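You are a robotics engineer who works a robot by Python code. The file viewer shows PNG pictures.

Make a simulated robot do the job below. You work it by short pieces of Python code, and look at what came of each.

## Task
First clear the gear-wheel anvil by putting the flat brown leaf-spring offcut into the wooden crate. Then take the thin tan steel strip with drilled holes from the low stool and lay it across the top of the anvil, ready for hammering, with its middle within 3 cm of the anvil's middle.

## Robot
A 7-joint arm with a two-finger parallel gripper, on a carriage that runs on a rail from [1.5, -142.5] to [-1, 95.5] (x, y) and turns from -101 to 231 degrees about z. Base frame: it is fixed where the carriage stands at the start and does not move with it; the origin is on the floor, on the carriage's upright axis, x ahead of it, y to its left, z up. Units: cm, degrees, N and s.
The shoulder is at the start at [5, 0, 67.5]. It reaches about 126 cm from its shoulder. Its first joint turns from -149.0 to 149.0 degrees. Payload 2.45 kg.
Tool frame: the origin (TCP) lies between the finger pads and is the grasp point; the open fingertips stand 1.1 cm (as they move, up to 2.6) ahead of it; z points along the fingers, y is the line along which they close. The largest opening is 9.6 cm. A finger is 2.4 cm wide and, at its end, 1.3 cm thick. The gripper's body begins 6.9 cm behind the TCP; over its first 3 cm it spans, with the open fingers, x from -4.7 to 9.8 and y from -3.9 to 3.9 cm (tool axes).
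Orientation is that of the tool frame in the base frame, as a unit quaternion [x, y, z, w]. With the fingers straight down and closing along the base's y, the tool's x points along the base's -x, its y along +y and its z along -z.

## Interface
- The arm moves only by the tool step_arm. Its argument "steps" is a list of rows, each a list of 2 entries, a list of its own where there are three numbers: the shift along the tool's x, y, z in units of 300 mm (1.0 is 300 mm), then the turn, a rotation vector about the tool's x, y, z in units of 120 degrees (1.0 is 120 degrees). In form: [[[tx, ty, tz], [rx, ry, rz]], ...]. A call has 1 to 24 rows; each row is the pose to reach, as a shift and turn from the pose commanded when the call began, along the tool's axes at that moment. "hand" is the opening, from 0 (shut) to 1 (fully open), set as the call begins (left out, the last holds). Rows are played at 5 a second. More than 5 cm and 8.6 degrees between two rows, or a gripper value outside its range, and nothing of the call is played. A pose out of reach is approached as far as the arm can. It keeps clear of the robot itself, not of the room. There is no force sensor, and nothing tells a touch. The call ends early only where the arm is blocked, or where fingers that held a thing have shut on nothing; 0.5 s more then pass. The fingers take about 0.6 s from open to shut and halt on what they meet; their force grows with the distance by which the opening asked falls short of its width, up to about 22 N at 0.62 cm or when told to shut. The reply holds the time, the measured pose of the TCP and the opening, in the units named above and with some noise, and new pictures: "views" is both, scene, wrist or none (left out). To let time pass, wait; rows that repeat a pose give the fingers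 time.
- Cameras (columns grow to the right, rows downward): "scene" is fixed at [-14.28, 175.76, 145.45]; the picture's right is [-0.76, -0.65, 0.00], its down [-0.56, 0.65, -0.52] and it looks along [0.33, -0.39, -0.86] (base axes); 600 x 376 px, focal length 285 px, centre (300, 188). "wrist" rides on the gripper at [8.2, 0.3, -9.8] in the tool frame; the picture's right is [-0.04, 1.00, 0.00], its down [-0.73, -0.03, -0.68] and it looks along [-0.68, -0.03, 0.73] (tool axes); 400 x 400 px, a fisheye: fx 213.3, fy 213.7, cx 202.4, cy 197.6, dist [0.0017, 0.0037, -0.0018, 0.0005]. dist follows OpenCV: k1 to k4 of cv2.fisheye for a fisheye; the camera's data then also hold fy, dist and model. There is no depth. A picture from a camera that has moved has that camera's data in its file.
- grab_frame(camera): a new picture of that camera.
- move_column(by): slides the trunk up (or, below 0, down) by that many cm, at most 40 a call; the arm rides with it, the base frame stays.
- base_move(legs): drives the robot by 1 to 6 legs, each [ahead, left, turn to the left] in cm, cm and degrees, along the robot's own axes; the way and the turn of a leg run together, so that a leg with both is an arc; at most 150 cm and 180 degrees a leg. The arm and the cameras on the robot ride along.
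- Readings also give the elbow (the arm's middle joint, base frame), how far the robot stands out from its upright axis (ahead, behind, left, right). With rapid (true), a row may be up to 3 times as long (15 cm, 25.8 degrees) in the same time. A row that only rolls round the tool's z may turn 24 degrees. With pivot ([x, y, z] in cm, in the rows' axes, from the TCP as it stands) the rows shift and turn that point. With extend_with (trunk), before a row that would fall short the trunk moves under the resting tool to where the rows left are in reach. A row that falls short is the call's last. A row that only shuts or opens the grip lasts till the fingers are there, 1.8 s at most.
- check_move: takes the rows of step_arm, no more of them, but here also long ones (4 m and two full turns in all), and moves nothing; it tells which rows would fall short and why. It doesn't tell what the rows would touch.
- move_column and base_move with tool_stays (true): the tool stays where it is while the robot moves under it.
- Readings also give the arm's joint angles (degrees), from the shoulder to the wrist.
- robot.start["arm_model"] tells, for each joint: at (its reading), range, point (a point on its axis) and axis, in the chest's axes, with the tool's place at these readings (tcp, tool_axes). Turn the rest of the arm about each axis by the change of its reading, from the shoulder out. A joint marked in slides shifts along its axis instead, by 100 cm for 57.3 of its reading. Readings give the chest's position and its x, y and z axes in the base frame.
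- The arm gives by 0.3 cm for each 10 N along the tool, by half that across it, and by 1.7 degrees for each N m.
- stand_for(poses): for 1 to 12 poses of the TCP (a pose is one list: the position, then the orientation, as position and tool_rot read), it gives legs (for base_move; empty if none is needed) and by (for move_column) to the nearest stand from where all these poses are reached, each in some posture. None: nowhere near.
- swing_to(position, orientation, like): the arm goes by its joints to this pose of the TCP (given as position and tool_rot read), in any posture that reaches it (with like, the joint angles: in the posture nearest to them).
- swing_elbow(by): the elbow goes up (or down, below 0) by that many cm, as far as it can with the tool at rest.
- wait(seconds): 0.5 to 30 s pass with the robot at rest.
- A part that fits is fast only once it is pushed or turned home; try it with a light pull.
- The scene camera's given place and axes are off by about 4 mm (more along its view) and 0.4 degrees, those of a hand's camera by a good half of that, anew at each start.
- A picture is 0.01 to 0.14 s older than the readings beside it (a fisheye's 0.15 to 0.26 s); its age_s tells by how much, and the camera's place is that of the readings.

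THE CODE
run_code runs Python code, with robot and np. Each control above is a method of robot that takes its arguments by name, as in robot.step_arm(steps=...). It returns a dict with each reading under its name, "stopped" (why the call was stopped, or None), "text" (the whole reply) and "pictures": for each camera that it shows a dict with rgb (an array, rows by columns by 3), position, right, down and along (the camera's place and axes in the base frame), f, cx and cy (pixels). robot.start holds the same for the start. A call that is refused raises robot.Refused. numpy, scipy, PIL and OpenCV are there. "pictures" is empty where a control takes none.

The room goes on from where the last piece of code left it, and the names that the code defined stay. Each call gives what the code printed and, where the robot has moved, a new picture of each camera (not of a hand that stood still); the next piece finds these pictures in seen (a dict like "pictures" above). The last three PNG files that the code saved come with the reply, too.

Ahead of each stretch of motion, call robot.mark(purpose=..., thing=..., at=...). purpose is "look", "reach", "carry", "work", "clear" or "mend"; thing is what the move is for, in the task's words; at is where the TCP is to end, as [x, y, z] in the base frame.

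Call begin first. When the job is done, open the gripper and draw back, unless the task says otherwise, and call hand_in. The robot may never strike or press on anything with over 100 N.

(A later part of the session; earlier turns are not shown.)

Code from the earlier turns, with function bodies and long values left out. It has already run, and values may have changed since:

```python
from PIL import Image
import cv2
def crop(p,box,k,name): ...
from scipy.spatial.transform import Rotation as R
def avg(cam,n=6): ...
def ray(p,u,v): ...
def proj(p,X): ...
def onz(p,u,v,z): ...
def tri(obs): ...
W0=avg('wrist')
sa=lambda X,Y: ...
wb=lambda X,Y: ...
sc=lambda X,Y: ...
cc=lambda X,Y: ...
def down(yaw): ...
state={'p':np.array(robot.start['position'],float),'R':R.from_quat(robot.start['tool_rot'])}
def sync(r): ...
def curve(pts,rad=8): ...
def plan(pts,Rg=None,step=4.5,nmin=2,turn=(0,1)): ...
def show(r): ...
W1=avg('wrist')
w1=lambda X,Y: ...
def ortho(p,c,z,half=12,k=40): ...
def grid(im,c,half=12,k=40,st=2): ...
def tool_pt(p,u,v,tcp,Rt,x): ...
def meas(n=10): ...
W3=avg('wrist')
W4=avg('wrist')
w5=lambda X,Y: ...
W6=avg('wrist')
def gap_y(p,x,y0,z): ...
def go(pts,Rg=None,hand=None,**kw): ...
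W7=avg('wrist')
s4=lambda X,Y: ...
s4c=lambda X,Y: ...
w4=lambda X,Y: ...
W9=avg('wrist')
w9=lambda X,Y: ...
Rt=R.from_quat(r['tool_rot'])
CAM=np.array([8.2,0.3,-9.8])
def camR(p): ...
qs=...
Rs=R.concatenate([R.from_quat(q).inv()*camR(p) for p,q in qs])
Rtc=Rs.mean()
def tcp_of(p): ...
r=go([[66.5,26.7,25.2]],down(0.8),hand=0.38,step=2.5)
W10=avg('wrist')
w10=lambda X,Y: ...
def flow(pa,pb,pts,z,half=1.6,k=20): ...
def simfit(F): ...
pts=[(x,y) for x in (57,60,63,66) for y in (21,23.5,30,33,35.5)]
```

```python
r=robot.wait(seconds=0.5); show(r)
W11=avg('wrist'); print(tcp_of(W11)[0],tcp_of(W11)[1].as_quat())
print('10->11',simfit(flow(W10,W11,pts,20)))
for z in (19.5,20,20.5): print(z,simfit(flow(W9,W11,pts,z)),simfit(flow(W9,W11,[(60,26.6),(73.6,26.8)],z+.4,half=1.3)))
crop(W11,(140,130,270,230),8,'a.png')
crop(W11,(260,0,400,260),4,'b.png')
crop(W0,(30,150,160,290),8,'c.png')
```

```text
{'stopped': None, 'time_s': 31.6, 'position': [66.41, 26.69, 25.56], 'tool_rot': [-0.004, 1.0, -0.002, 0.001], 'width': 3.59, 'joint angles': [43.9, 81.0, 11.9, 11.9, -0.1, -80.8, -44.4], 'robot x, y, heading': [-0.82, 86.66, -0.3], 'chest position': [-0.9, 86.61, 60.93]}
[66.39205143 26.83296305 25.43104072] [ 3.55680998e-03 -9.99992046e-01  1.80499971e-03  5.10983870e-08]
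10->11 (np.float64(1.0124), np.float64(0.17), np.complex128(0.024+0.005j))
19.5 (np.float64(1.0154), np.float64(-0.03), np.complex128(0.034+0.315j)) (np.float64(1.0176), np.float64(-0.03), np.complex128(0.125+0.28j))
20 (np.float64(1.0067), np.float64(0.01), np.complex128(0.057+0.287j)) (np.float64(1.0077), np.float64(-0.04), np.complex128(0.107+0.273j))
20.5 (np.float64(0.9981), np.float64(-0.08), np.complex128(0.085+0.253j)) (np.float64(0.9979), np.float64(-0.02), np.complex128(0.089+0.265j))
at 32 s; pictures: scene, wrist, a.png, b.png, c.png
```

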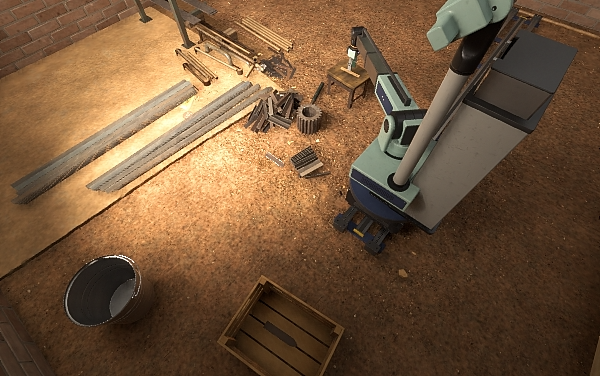

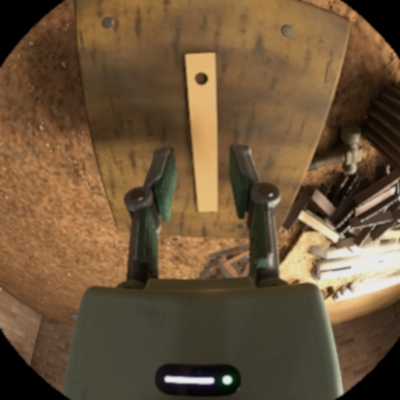

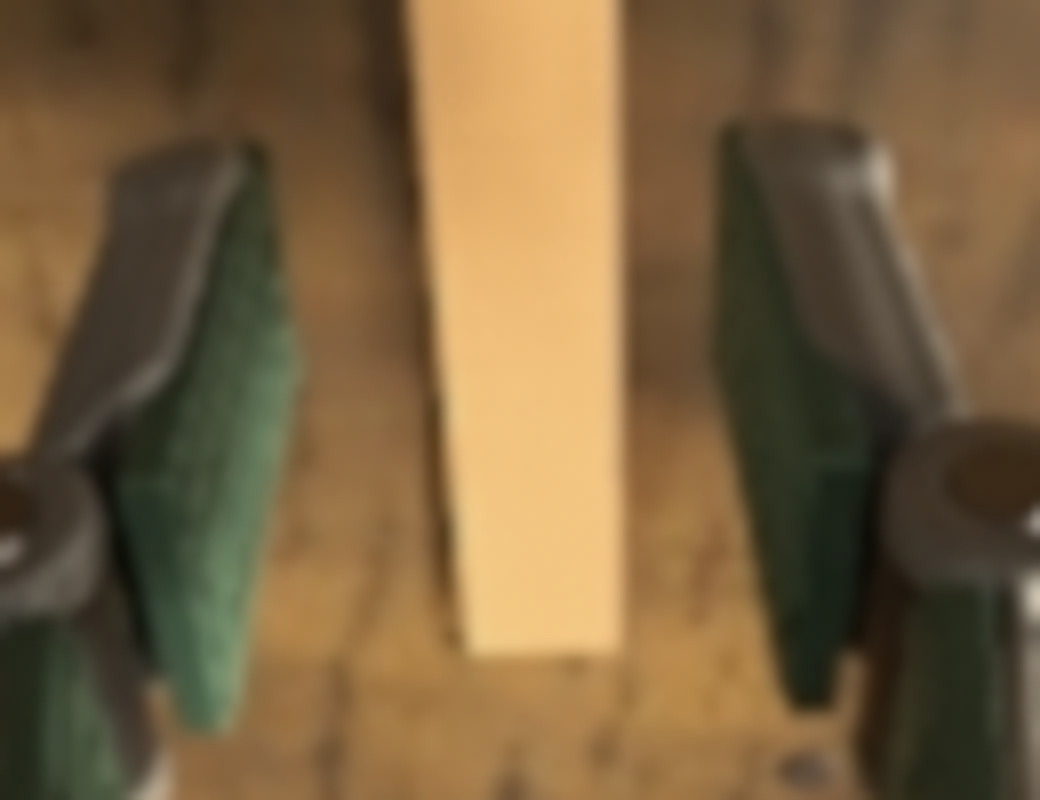

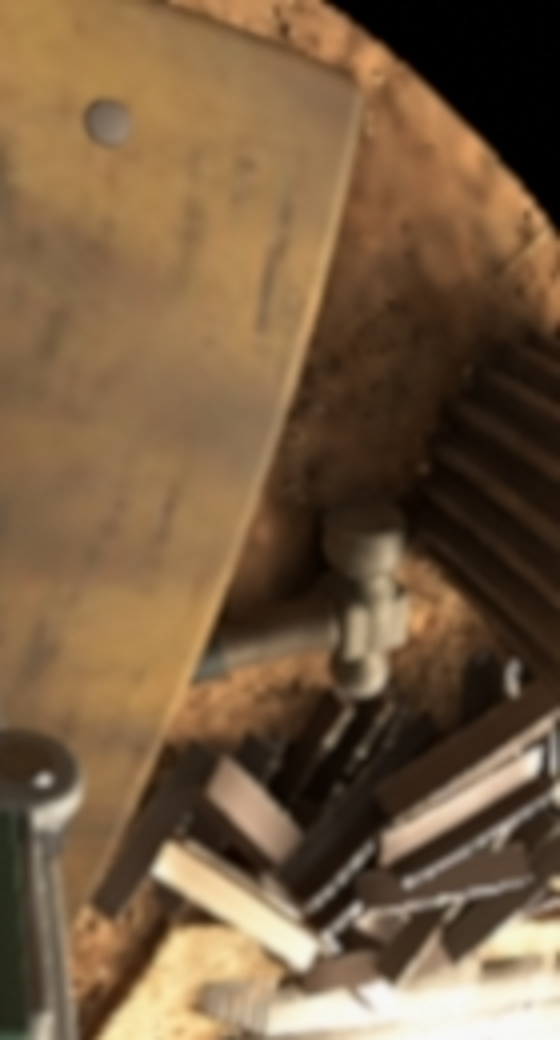

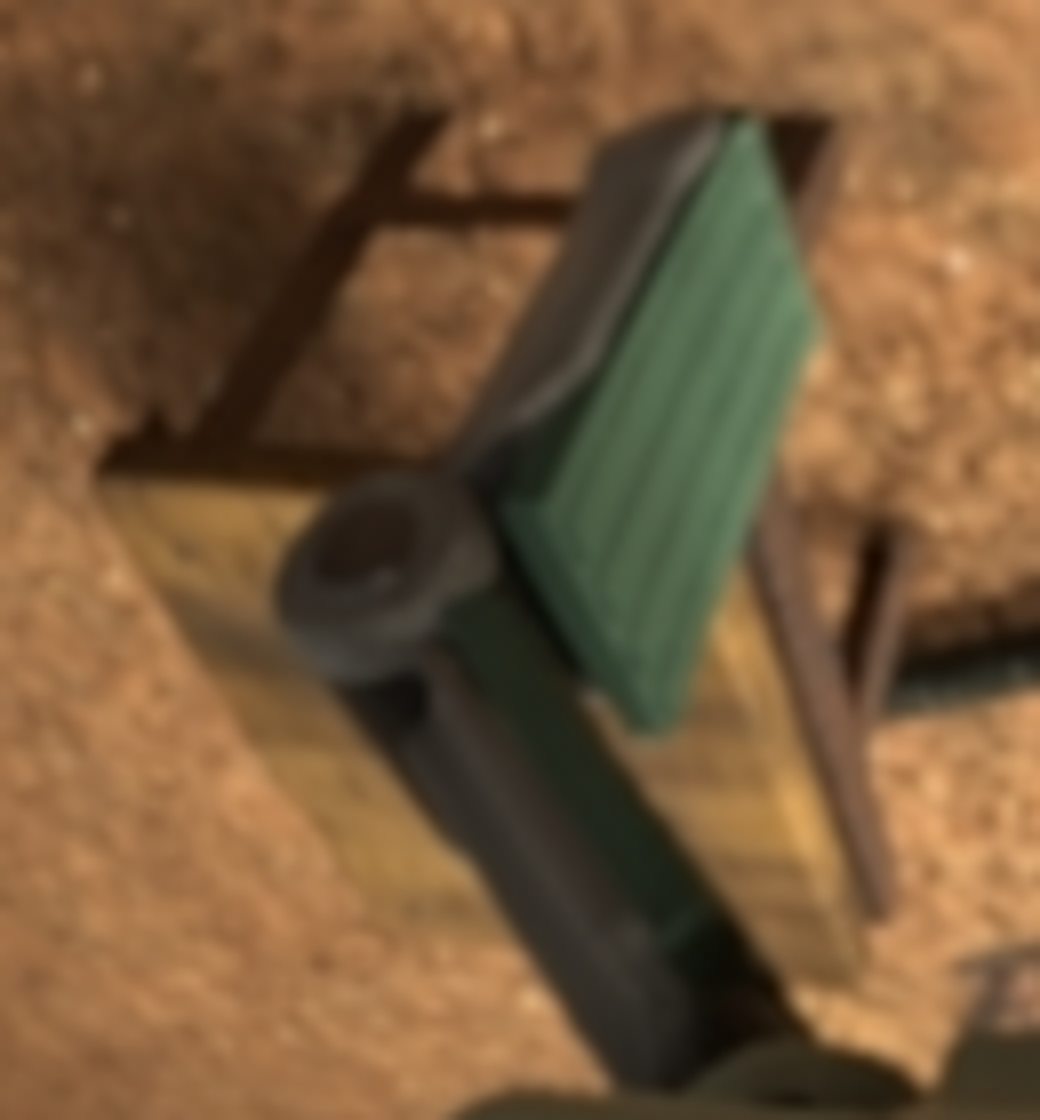

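```python
p11,R11=tcp_of(W11)
for a,b in (((266,147),(718,128)),((302,355),(712,345))):
    da,db=[R11.inv().apply(ray(W11,140+X/8,130+Y/8)) for X,Y in(a,b)]
    A,B=CAM+da/da[2]*12.4,CAM+db/db[2]*12.4; print(A.round(2),B.round(2),np.linalg.norm(A-B).round(2))
P=np.array([onz(*w10(*q),20.45) for q in ((503,135),(624,129),(552,762),(628,761))])
a,b=P[:2].mean(0),P[2:].mean(0); print(P.mean(0).round(2),np.linalg.norm(b-a).round(2),np.degrees(np.arctan2(b[1]-a[1],b[0]-a[0])).round(1))
state['p'],state['R']=p11,R11
robot.mark(purpose='reach',thing='thin tan steel strip with drilled holes',at=[66.5,26.85,22.85])
r=go([[66.5,26.85,22.85]],down(0.6),step=0.9)
r=robot.wait(seconds=0.5); show(r)
W12=avg('wrist'); print(tcp_of(W12)[0],tcp_of(W12)[1].as_quat())
pts2=[(x,y) for x in (57,58.5,60,61.5) for y in (20,21.5,23.5,30,31.5,33,35)]
for z in (19.5,20,20.5): print(z,[ (simfit(flow(A,W12,pts2,z)),simfit(flow(A,W12,[(60,26.8),(73.6,27)],z+.4,half=1.3))[0]) for A in (W9,W11)])
crop(W12,(100,80,310,260),5,'a.png')
```

```text
[ 1.26 -1.92  2.6 ] [1.29 1.84 2.6 ] 3.75
[-0.91 -1.85  2.6 ] [-0.94  1.86  2.6 ] 3.71
[66.44 26.98 20.45] 14.4 0.6
{'stopped': None, 'time_s': 33.3, 'position': [66.59, 26.66, 22.93], 'tool_rot': [-0.004, 1.0, -0.002, 0.001], 'width': 3.59, 'joint angles': [43.9, 79.3, 12.1, 12.1, -0.1, -79.2, -44.3], 'robot x, y, heading': [-0.82, 86.66, -0.3], 'chest position': [-0.9, 86.61, 60.93]}
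{'stopped': None, 'time_s': 33.8, 'position': [66.58, 26.67, 22.92], 'tool_rot': [-0.004, 1.0, -0.002, 0.001], 'width': 3.59, 'joint angles': [43.9, 79.3, 12.0, 12.0, -0.1, -79.2, -44.3], 'robot x, y, heading': [-0.82, 86.66, -0.3], 'chest position': [-0.9, 86.61, 60.93]}
[66.52548975 26.81378755 22.82200434] [ 3.92189875e-03 -9.99990860e-01  1.56180614e-03 -6.77403844e-04]
19.5 [((np.float64(1.0214), np.float64(-0.09), np.complex128(0.025+0.289j)), np.float64(1.023)), ((np.float64(1.0042), np.float64(0.11), np.complex128(0.033-0.015j)), np.float64(1.0043))]
20 [((np.float64(1.0061), np.float64(-0.03), np.complex128(0.065+0.255j)), np.float64(1.0058)), ((np.float64(0.9968), np.float64(0.06), np.complex128(0.03-0.022j)), np.float64(0.9973))]
20.5 [((np.float64(0.9885), np.float64(-0.02), np.complex128(0.101+0.232j)), np.float64(0.9881)), ((np.float64(0.9909), np.float64(0.03), np.complex128(0.015-0.046j)), np.float64(0.9892))]
at 34 s; pictures: scene, wrist, a.png
```

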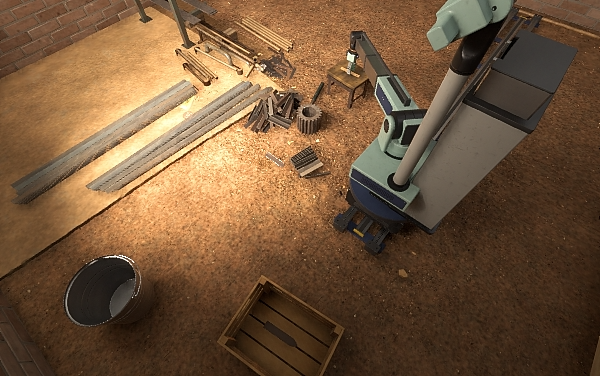

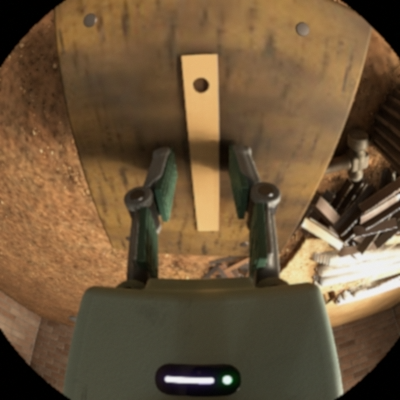

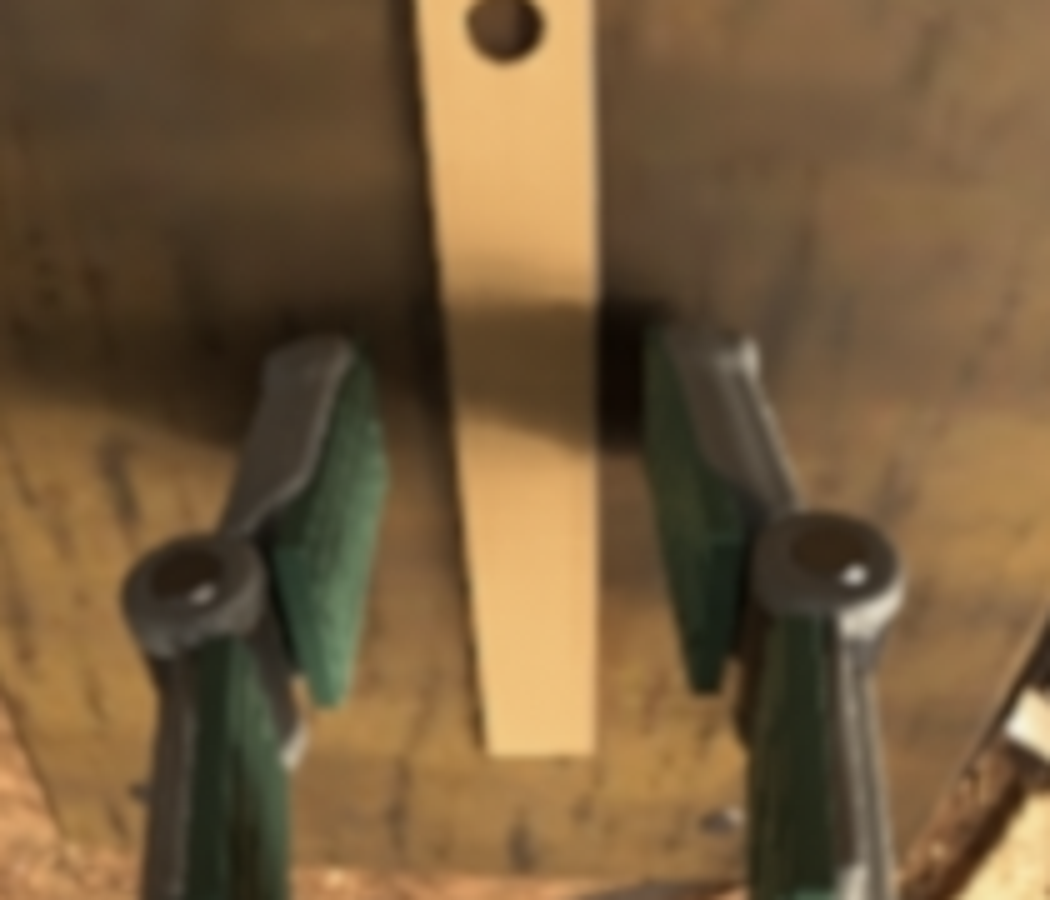

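```python
r=go([[66.5,26.9,22.65]],nmin=1)
r=robot.step_arm(steps=[[[0,0,0],[0,0,0]]],hand=0); show(r)
W13=avg('wrist'); print(tcp_of(W13)[0],tcp_of(W13)[1].as_quat())
crop(W13,(100,80,310,260),5,'a.png')
rows,_,_=plan([[66.5,26.9,30],[68.2,67.8,27],[68.3,67.8,19.5]],down(0),step=4)
print(len(rows),robot.check_move(steps=rows)['text'])
rows,_,_=plan([[66.5,26.9,30],[68.2,67.8,27],[68.3,67.8,15.3]],down(0),step=4)
print(len(rows),robot.check_move(steps=rows)['text'])
```

```text
{'stopped': None, 'time_s': 34.5, 'position': [66.44, 26.75, 22.71], 'tool_rot': [-0.004, 1.0, -0.002, 0.001], 'width': 3.59, 'joint angles': [43.8, 79.2, 12.0, 12.0, -0.1, -79.0, -44.2], 'robot x, y, heading': [-0.82, 86.66, -0.3], 'chest position': [-0.9, 86.61, 60.93]}
{'stopped': None, 'time_s': 35.2, 'position': [66.5, 26.72, 22.81], 'tool_rot': [-0.004, 1.0, -0.002, 0.001], 'width': 0.01, 'joint angles': [43.8, 79.2, 12.0, 12.0, -0.1, -79.1, -44.2], 'robot x, y, heading': [-0.82, 86.66, -0.3], 'chest position': [-0.91, 86.61, 60.93]}
[66.56648792 26.86130729 22.7164335 ] [ 3.60230396e-03 -9.99991616e-01  1.92607924e-03  2.85492946e-04]
16 every row is in reach
17 every row is in reach
at 35 s; pictures: scene, wrist, a.png
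```

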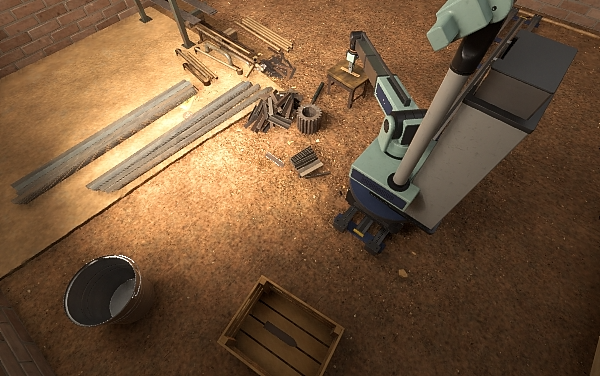

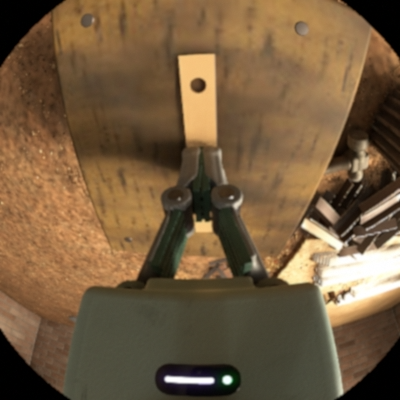

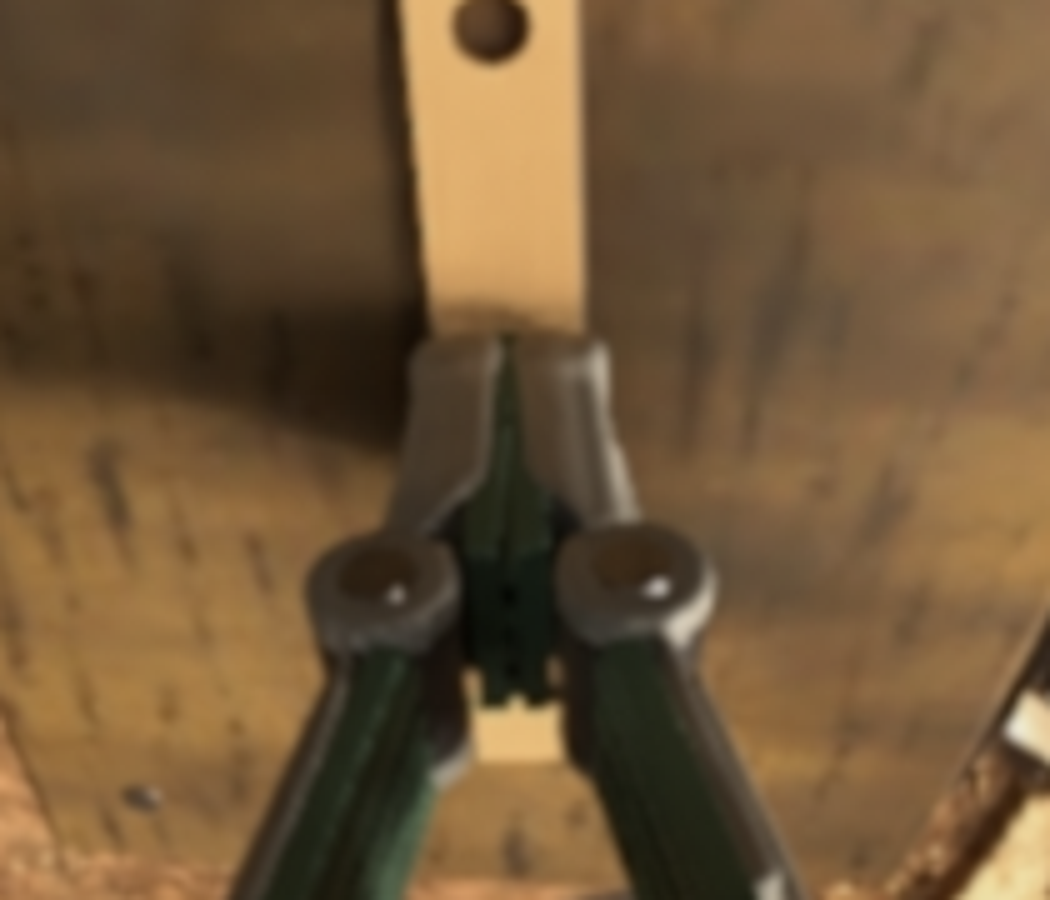

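```python
robot.mark(purpose='mend',thing='thin tan steel strip with drilled holes',at=[66.5,26.85,22.15])
r=robot.step_arm(steps=[[[0,0,0],[0,0,0]]],hand=0.35); show(r)
r=go([[66.5,26.88,22.15]],nmin=2)
r=robot.wait(seconds=0.5); show(r)
W14=avg('wrist'); print(tcp_of(W14)[0],tcp_of(W14)[1].as_quat())
for z in (19.5,20): print(z,[ (simfit(flow(A,W14,pts2,z)),simfit(flow(A,W14,[(60,26.8),(73.6,27)],z+.4,half=1.3))) for A in (W11,W12)])
crop(W14,(100,80,310,260),5,'a.png')
```

```text
{'stopped': None, 'time_s': 36.0, 'position': [66.55, 26.77, 22.82], 'tool_rot': [-0.004, 1.0, -0.001, 0.001], 'width': 3.39, 'joint angles': [43.8, 79.3, 12.0, 12.0, -0.1, -79.2, -44.3], 'robot x, y, heading': [-0.4, 86.77, 0.2], 'chest position': [-0.91, 86.61, 60.93]}
{'stopped': None, 'time_s': 36.8, 'position': [66.48, 26.9, 22.79], 'tool_rot': [-0.003, 1.0, 0.002, 0.0], 'width': 3.47, 'joint angles': [43.9, 79.2, 12.1, 12.1, 0.2, -79.3, -44.3], 'robot x, y, heading': [-0.4, 86.78, 0.2], 'chest position': [-0.93, 86.64, 60.95]}
{'stopped': None, 'time_s': 37.3, 'position': [66.49, 26.91, 22.77], 'tool_rot': [-0.003, 1.0, 0.003, 0.0], 'width': 3.49, 'joint angles': [43.9, 79.2, 12.1, 12.1, 0.3, -79.4, -44.4], 'robot x, y, heading': [-0.4, 86.78, 0.2], 'chest position': [-0.94, 86.64, 60.93]}
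[66.59656394 27.09669447 22.57243533] [ 3.85774282e-03 -9.99987297e-01 -3.23512422e-03 -2.41763147e-04]
code21:19: RuntimeWarning: Mean of empty slice.
  s=np.vdot(a-a.mean(),b-b.mean())/np.vdot(a-a.mean(),a-a.mean()); return round(abs(s),4),np.round(np.degrees(np.angle(s)),2),np.round(b.mean()-a.mean(),3)
numpy/_core/_methods.py:144: RuntimeWarning: invalid value encountered in scalar divide
  ret = ret.dtype.type(ret / rcount)
code21:19: RuntimeWarning: invalid value encountered in scalar divide
  s=np.vdot(a-a.mean(),b-b.mean())/np.vdot(a-a.mean(),a-a.mean()); return round(abs(s),4),np.round(np.degrees(np.angle(s)),2),np.round(b.mean()-a.mean(),3)
19.5 [((np.float64(0.9987), np.float64(0.11), np.complex128(0.071+0.043j)), (np.float64(nan), np.float64(nan), np.float64(nan))), ((np.float64(0.9943), np.float64(0.0), np.complex128(0.047+0.064j)), (np.float64(nan), np.float64(nan), np.float64(nan)))]
20 [((np.float64(0.9901), np.float64(0.06), np.complex128(0.07+0.047j)), (np.float64(nan), np.float64(nan), np.float64(nan))), ((np.float64(0.9923), np.float64(-0.05), np.complex128(0.051+0.065j)), (np.float64(nan), np.float64(nan), np.float64(nan)))]
at 37 s; pictures: scene, wrist, a.png
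```

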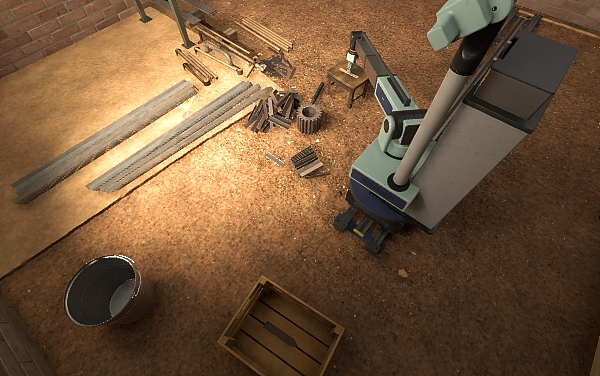

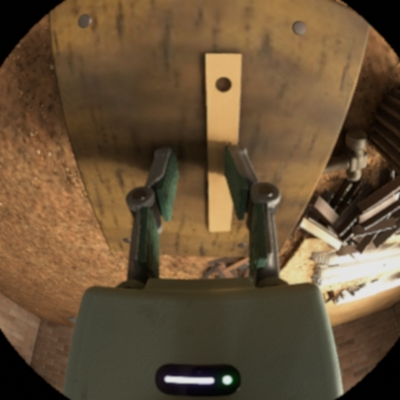

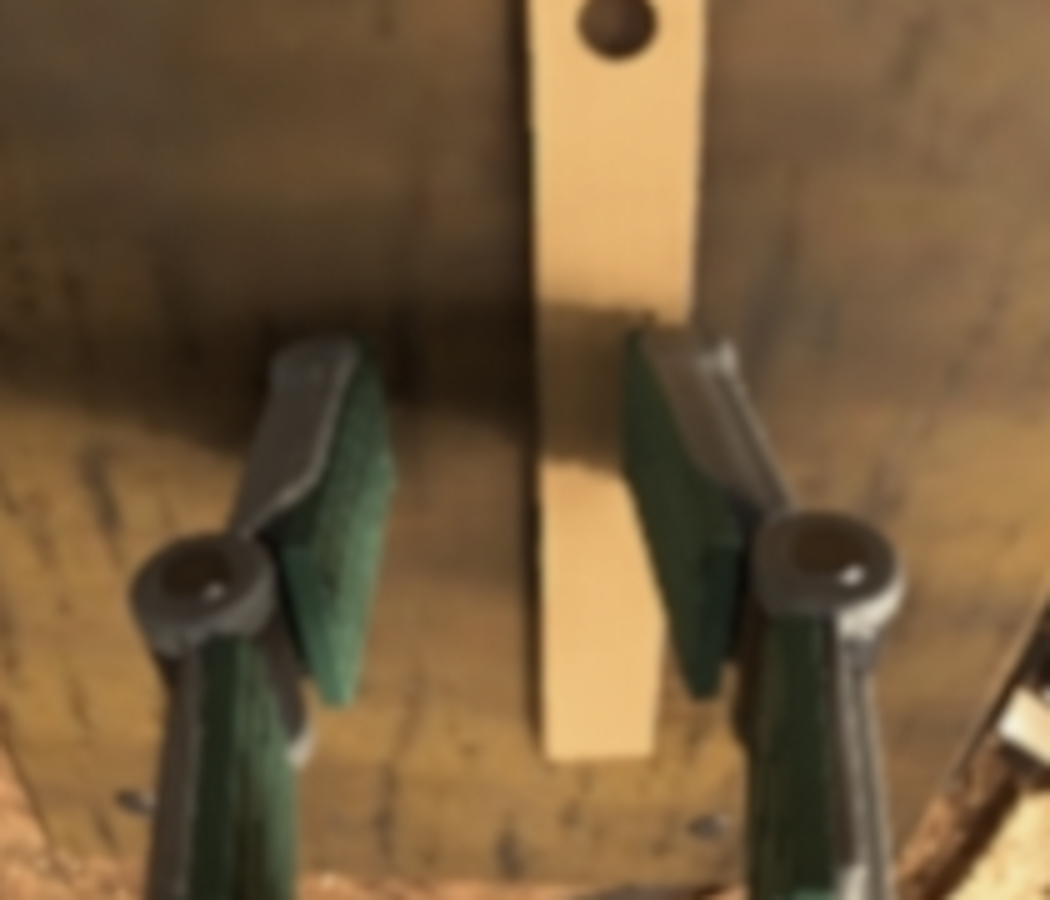

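```python
def strip_fit(p,c,z,half=9,k=30):
    im=ortho(p,c,z,half,k); g=im.astype(float)
    m=((g[...,0]>195)&(g[...,1]>145)).astype('u1')
    n,l,st,_=cv2.connectedComponentsWithStats(m); keep=[i for i in range(1,n) if st[i,4]>1500]
    ij=np.argwhere(np.isin(l,keep)); xy=(ij+.5)/k-half+np.array(c)
    (cx,cy),(a,b),an=cv2.minAreaRect(xy.astype('f4'))
    if a<b: a,b,an=b,a,an-90
    an=(an+90)%180-90
    return np.round([cx,cy,a,b,an],2),im
f,im=strip_fit(W14,(66.5,28),20.35); print(f, strip_fit(W12,(66.5,28),20.35)[0])
Image.fromarray(grid(im,(66.5,28),9,30)).save('b.png')
assert abs(f[1]-28.4)<.5 and abs(f[4])<4
robot.mark(purpose='mend',thing='thin tan steel strip with drilled holes',at=[66.55,float(f[1]),22.15])
r=go([[66.5,26.88,24.2],[66.55,f[1],23.8]],down(float(f[4])),step=1.0,turn=(0.5,1))
r=robot.wait(seconds=0.5)
W15=avg('wrist'); print(tcp_of(W15)[0],tcp_of(W15)[1].as_quat()); print(strip_fit(W15,(66.5,28),20.35)[0])
crop(W15,(100,40,310,260),5,'a.png')
```

```text
[66.63 28.47 14.57  1.9   0.  ] [66.67 26.98 14.72  1.94  1.12]
{'stopped': None, 'time_s': 39.0, 'position': [66.67, 28.43, 23.84], 'tool_rot': [0.001, 1.0, -0.002, 0.001], 'width': 3.43, 'joint angles': [43.0, 79.7, 11.7, 11.7, -0.1, -79.6, -42.9], 'robot x, y, heading': [-0.4, 86.78, 0.2], 'chest position': [-0.9, 86.61, 60.93]}
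[66.64827965 28.5686716  23.78828717] [-7.59132253e-04 -9.99998526e-01  1.47369880e-03 -4.47459163e-04]
[66.73 28.38 14.83  1.93  0.  ]
at 39 s; pictures: scene, wrist, b.png, a.png
```

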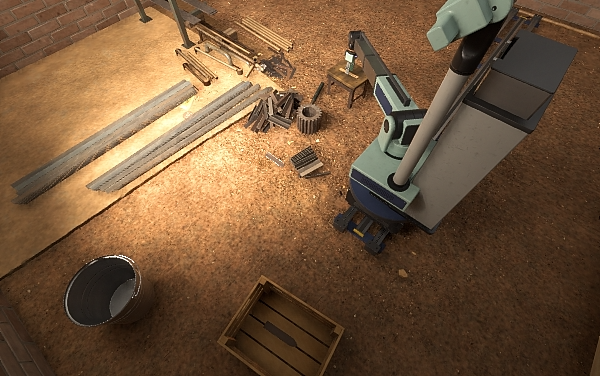

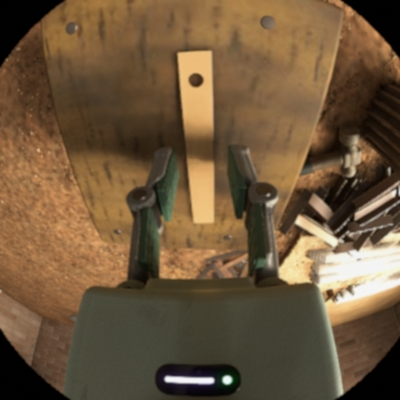

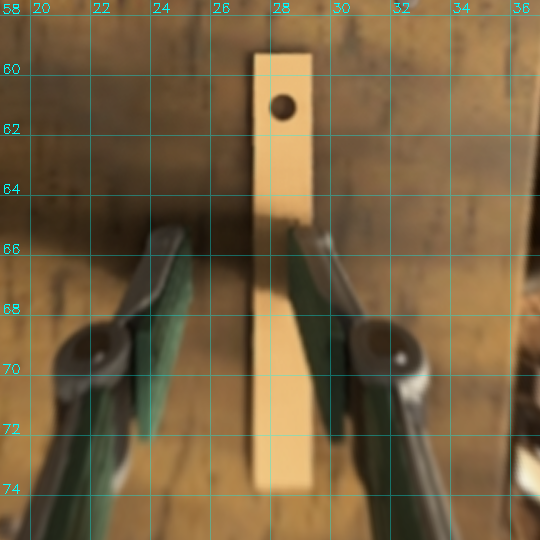

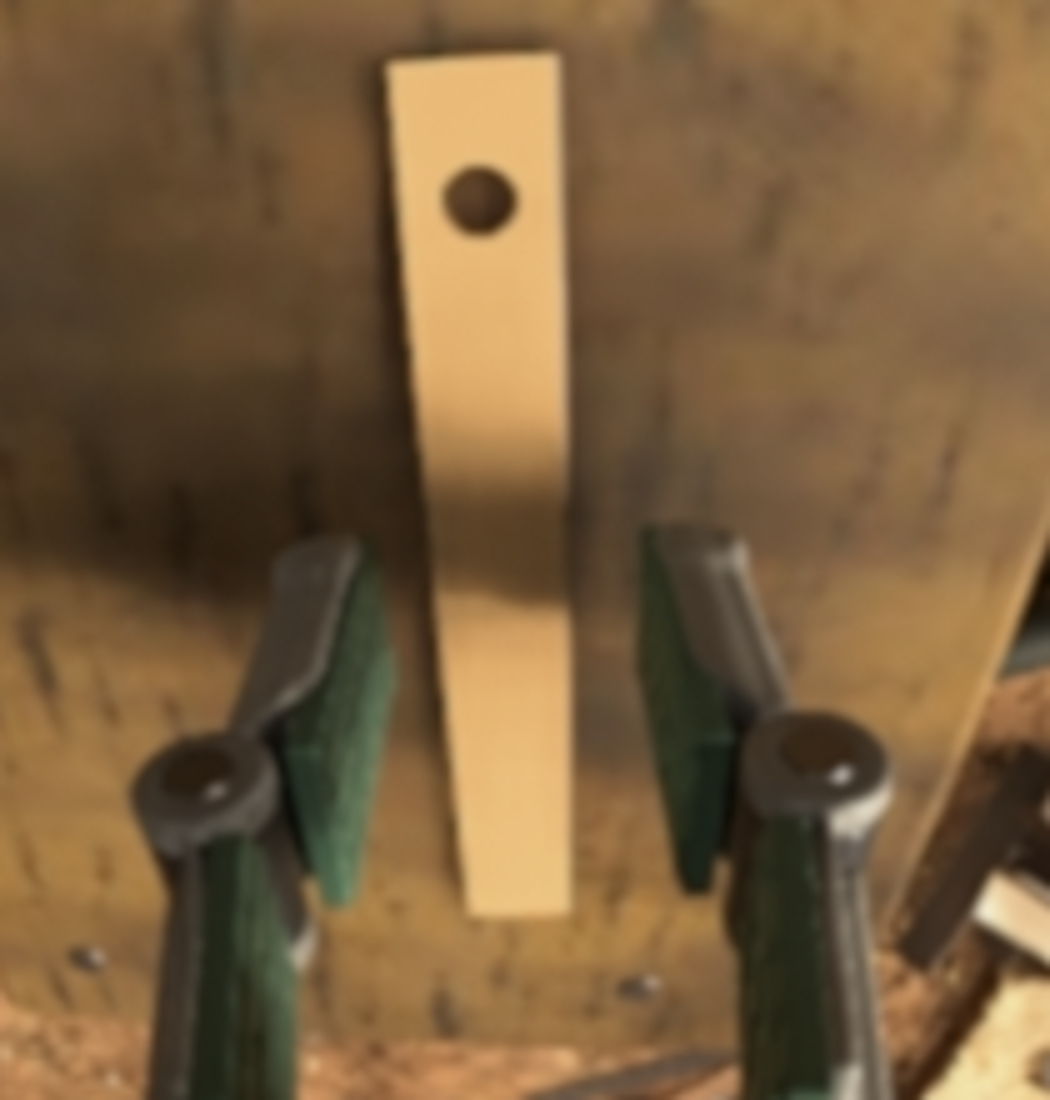

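```python
r=go([[66.6,28.3,22.2]],step=0.7)
r=robot.wait(seconds=0.5); show(r)
W16=avg('wrist'); print(tcp_of(W16)[0],tcp_of(W16)[1].as_quat()); print(strip_fit(W16,(66.5,28),20.35)[0])
print(simfit(flow(W15,W16,pts2,19.9)),simfit(flow(W14,W16,pts2,19.9)))
crop(W16,(100,40,310,260),5,'a.png')
```

```text
{'stopped': None, 'time_s': 40.5, 'position': [66.64, 28.22, 22.6], 'tool_rot': [0.001, 1.0, -0.001, 0.002], 'width': 3.43, 'joint angles': [43.1, 78.9, 11.8, 11.8, 0.0, -78.9, -43.0], 'robot x, y, heading': [-0.4, 86.78, 0.2], 'chest position': [-0.92, 86.62, 60.95]}
{'stopped': None, 'time_s': 41.0, 'position': [66.64, 28.22, 22.59], 'tool_rot': [0.001, 1.0, -0.001, 0.002], 'width': 3.43, 'joint angles': [43.1, 78.9, 11.8, 11.8, 0.0, -78.9, -43.0], 'robot x, y, heading': [-0.4, 86.78, 0.2], 'chest position': [-0.93, 86.63, 60.94]}
[66.67415059 28.45649261 22.402281  ] [-3.57871996e-04 -9.99999591e-01  3.89693969e-04 -7.33630019e-04]
[66.62 28.47 14.53  1.9   0.  ]
(np.float64(0.9826), np.float64(-0.04), np.complex128(0.057+0.067j)) (np.float64(0.9963), np.float64(-0.26), np.complex128(0.015-0.002j))
at 41 s; pictures: scene, wrist, a.png
```

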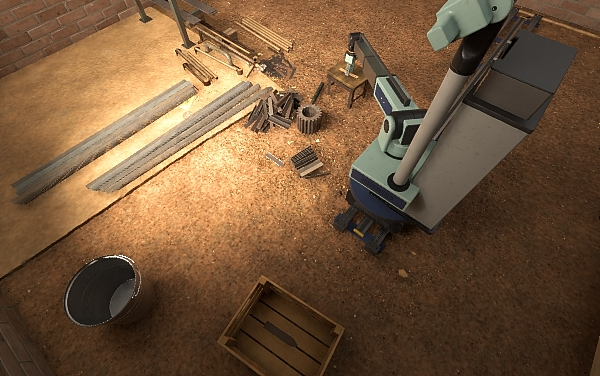

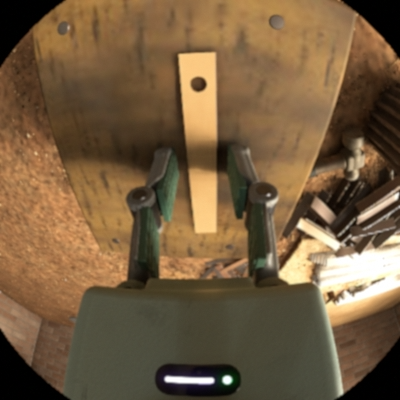

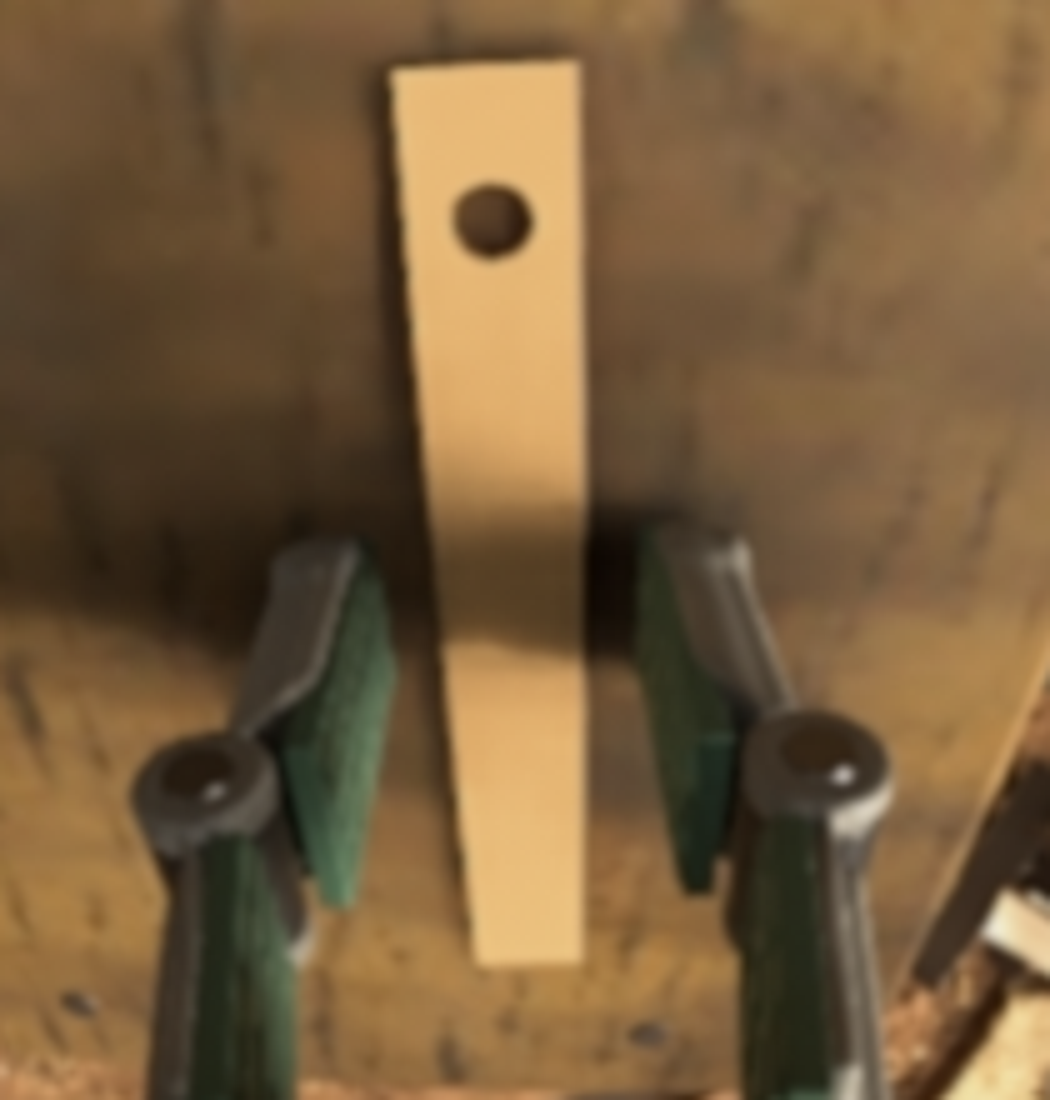

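```python
r=go([[66.6,28.3,22.35]],nmin=1)
r=robot.step_arm(steps=[[[0,0,0],[0,0,0]]],hand=0); show(r)
W17=avg('wrist'); print(tcp_of(W17)[0],tcp_of(W17)[1].as_quat())
crop(W17,(100,40,310,260),5,'a.png')
```

```text
{'stopped': None, 'time_s': 41.4, 'position': [66.64, 28.22, 22.6], 'tool_rot': [0.001, 1.0, 0.0, 0.0], 'width': 3.43, 'joint angles': [43.1, 79.0, 11.8, 11.8, 0.0, -78.9, -43.0], 'robot x, y, heading': [-0.4, 86.78, 0.2], 'chest position': [-0.92, 86.62, 60.93]}
{'stopped': None, 'time_s': 42.4, 'position': [66.65, 28.21, 22.64], 'tool_rot': [0.001, 1.0, 0.0, 0.001], 'width': 2.0, 'joint angles': [43.1, 79.0, 11.8, 11.8, 0.0, -78.9, -43.0], 'robot x, y, heading': [-0.4, 86.78, 0.2], 'chest position': [-0.92, 86.62, 60.94]}
[66.6970199  28.4420814  22.45451227] [-3.81758483e-04 -9.99999536e-01  8.43105928e-05 -8.80854810e-04]
at 42 s; pictures: scene, wrist, a.png
```

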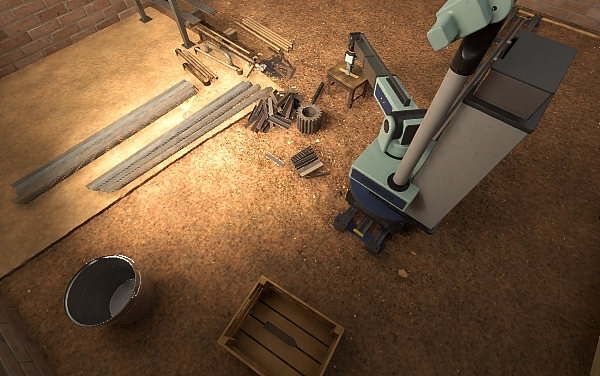

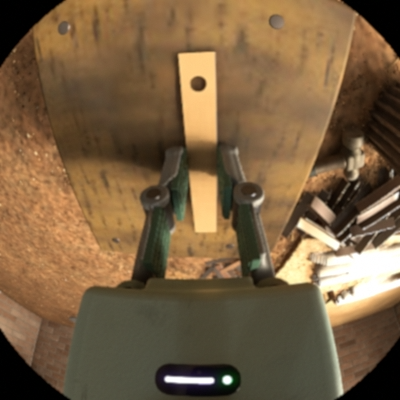

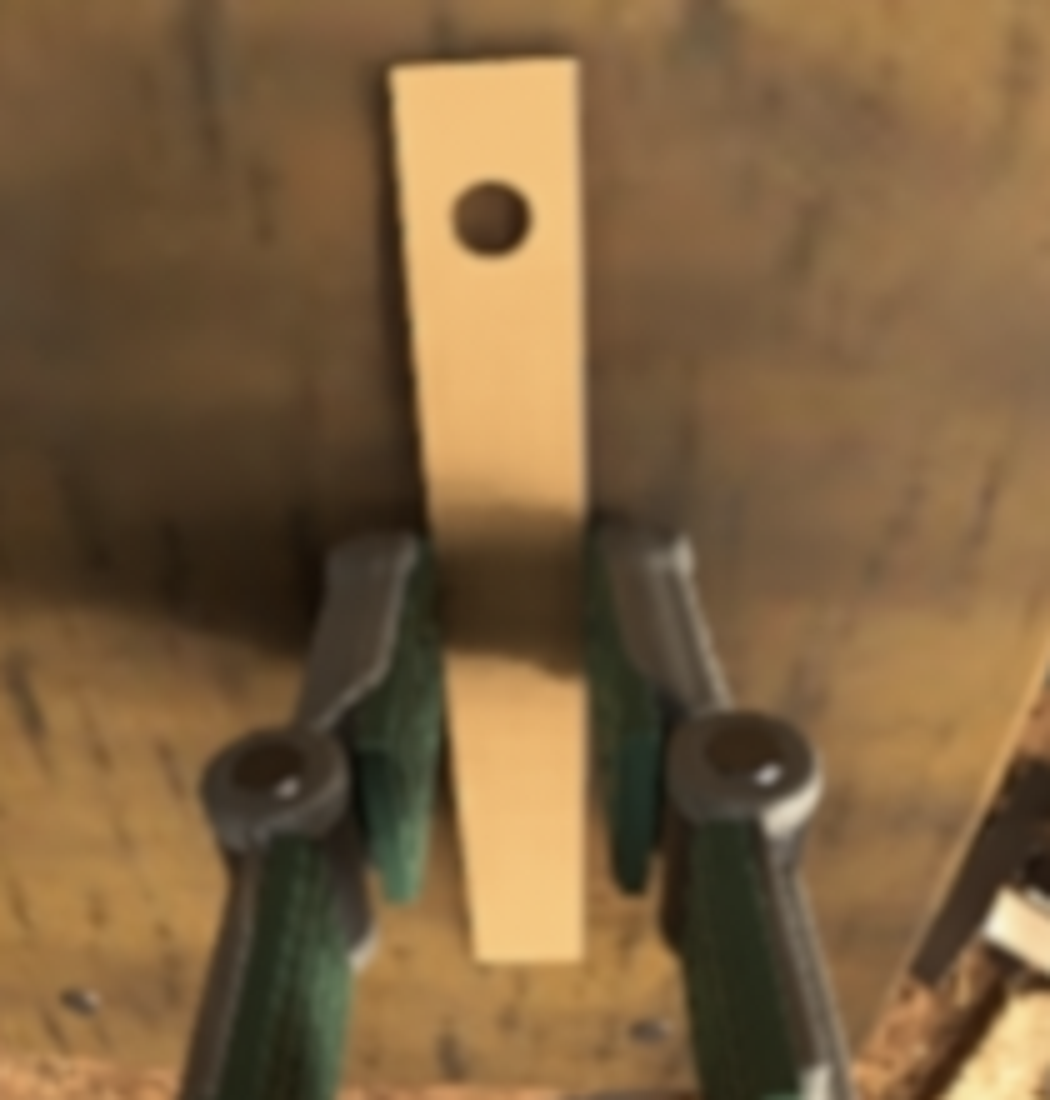

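```python
robot.mark(purpose='carry',thing='thin tan steel strip with drilled holes',at=[68.4,67.8,15.6])
r=go([[66.6,28.3,26.5]],step=1.3)
W18=avg('wrist')
crop(W18,(100,40,310,260),4,'a.png')
```

```text
{'stopped': None, 'time_s': 44.0, 'position': [66.67, 28.17, 26.56], 'tool_rot': [0.001, 1.0, 0.0, 0.0], 'width': 2.0, 'joint angles': [43.1, 81.6, 11.6, 11.6, 0.0, -81.5, -43.1], 'robot x, y, heading': [-0.4, 86.78, 0.2], 'chest position': [-0.9, 86.6, 60.93]}
at 44 s; pictures: scene, wrist, a.png
```

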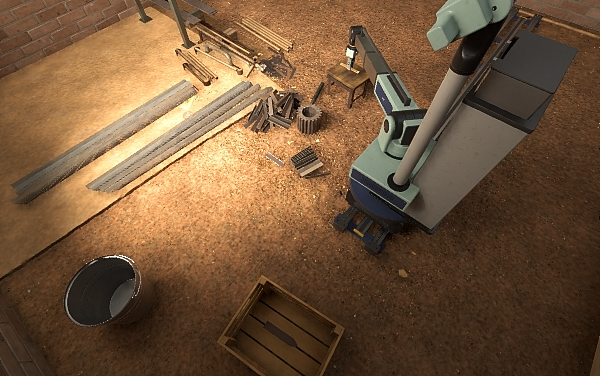

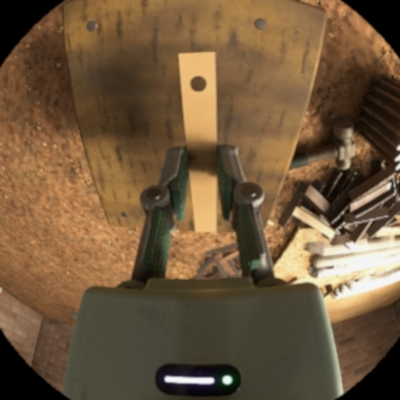

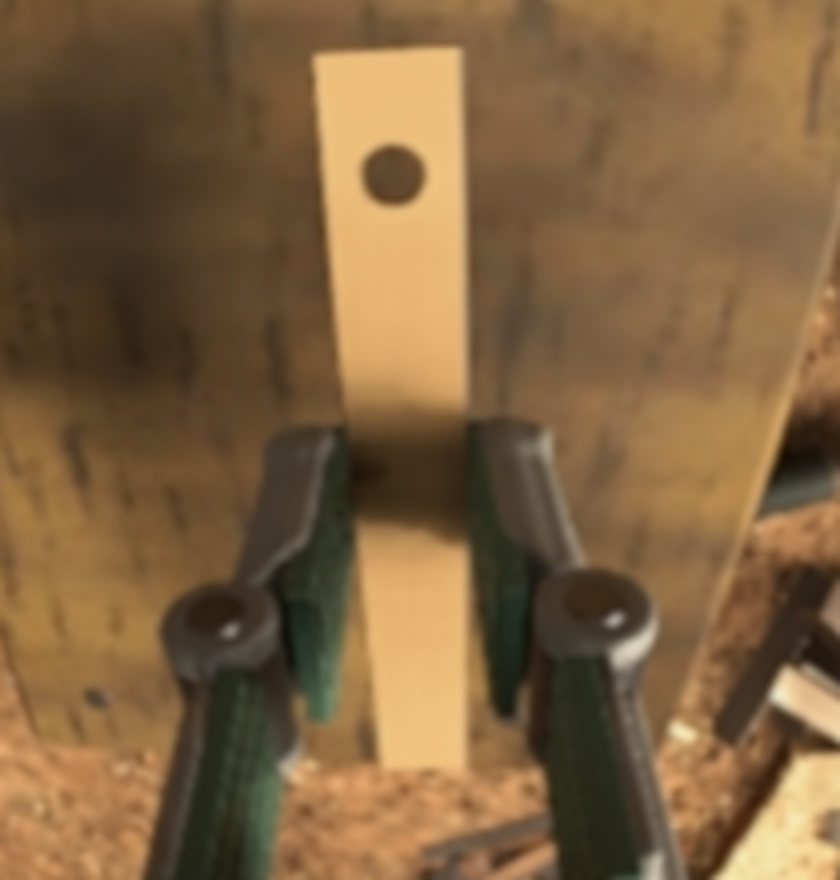

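```python
r=go([[67.2,43,27.5],[68.3,67.7,24],[68.3,67.7,17.8]],step=3.2)
r=robot.wait(seconds=0.5); show(r)
W19=avg('wrist'); print(tcp_of(W19)[0],tcp_of(W19)[1].as_quat())
from scipy.optimize import least_squares
def bore(p,z,angs,c=(68.4,67.8)):
    P=[]
    for a in np.radians(angs):
        rs=np.arange(3.7,5.8,.01); X=np.c_[c[0]+rs*np.cos(a),c[1]+rs*np.sin(a),np.full(len(rs),z)]; uv=proj(p,X)-.5
        v=cv2.remap(p['rgb'][...,0].astype('f4'),uv[:,0][None].astype('f4'),uv[:,1][None].astype('f4'),cv2.INTER_CUBIC)
        d=np.gradient(cv2.GaussianBlur(v,(0,0),5)[0]); P.append(X[d.argmax(),:2])
    P=np.array(P); s=least_squares(lambda q:np.linalg.norm(P-q[:2],axis=1)-q[2],[*c,4.7],loss='cauchy',f_scale=.05)
    return s.x.round(3)
an=np.r_[30:145:4,215:330:4]
for z in (12.5,13,13.5): print(z,bore(W0,z,an),bore(W1,z,an),bore(W3,z,np.r_[70:145:4,215:290:4]),bore(W19,z,np.r_[60:155:4,205:300:4]))
c=(68.4,67.8)
Image.fromarray(grid(ortho(W19,c,13,10,40),c,10,40)).save('a.png')
```

```text
{'stopped': None, 'time_s': 48.0, 'position': [68.22, 67.52, 17.85], 'tool_rot': [0.001, 1.0, 0.0, 0.001], 'width': 2.0, 'joint angles': [16.6, 72.3, 6.9, 6.9, 0.0, -72.3, -16.5], 'robot x, y, heading': [-0.4, 86.78, 0.2], 'chest position': [-0.9, 86.61, 60.93]}
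{'stopped': None, 'time_s': 48.5, 'position': [68.21, 67.51, 17.84], 'tool_rot': [0.001, 1.0, 0.0, 0.001], 'width': 2.0, 'joint angles': [16.6, 72.3, 6.9, 6.9, 0.0, -72.3, -16.5], 'robot x, y, heading': [-0.4, 86.78, 0.2], 'chest position': [-0.9, 86.61, 60.93]}
[68.17281773 67.78239207 17.87259429] [-4.00189673e-04 -9.99999906e-01  5.32565089e-05 -1.56188339e-04]
12.5 [69.055 68.244  4.675] [68.73  67.855  4.815] [68.892 67.876  4.946] [68.749 67.9    4.909]
13 [68.482 68.074  4.59 ] [68.48  67.87   4.699] [68.537 67.892  4.741] [68.463 67.911  4.746]
13.5 [67.902 67.915  4.521] [68.241 67.886  4.585] [68.182 67.911  4.536] [68.171 67.914  4.585]
at 49 s; pictures: scene, wrist, a.png
```

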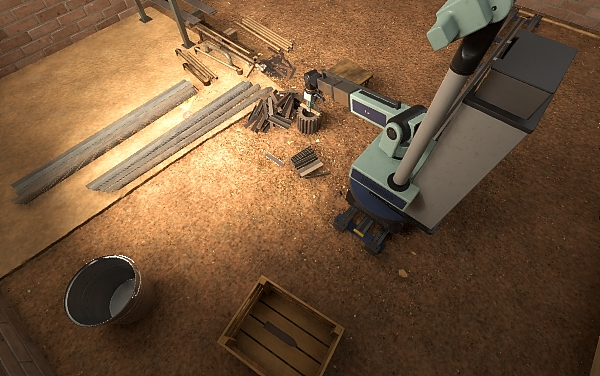

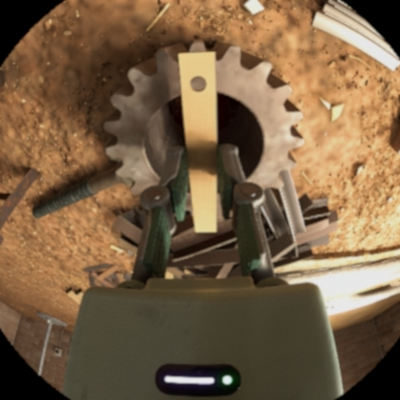

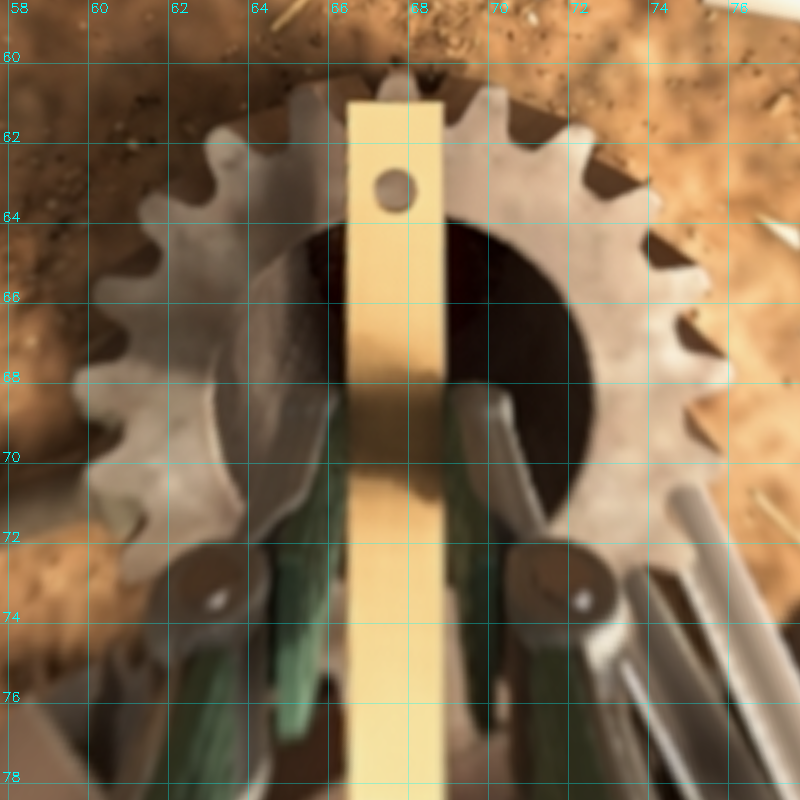

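```python
r=go([[68.58,67.85,15.52]],step=0.8)
robot.mark(purpose='clear',thing='thin tan steel strip with drilled holes',at=[64,67.85,31])
r=robot.step_arm(steps=[[[0,0,0],[0,0,0]]],hand=0.45); show(r)
W20=avg('wrist'); crop(W20,(80,20,330,270),4,'a.png')
```

```text
{'stopped': None, 'time_s': 50.1, 'position': [68.54, 67.91, 15.59], 'tool_rot': [0.001, 1.0, 0.0, 0.0], 'width': 2.0, 'joint angles': [16.4, 70.6, 7.2, 7.2, 0.0, -70.6, -16.3], 'robot x, y, heading': [-0.4, 86.78, 0.2], 'chest position': [-0.91, 86.61, 60.94]}
{'stopped': None, 'time_s': 50.6, 'position': [68.58, 67.86, 15.5], 'tool_rot': [0.001, 1.0, 0.0, 0.0], 'width': 4.32, 'joint angles': [16.4, 70.6, 7.2, 7.2, 0.0, -70.5, -16.3], 'robot x, y, heading': [-0.4, 86.78, 0.2], 'chest position': [-0.9, 86.61, 60.93]}
at 51 s; pictures: scene, wrist, a.png
```

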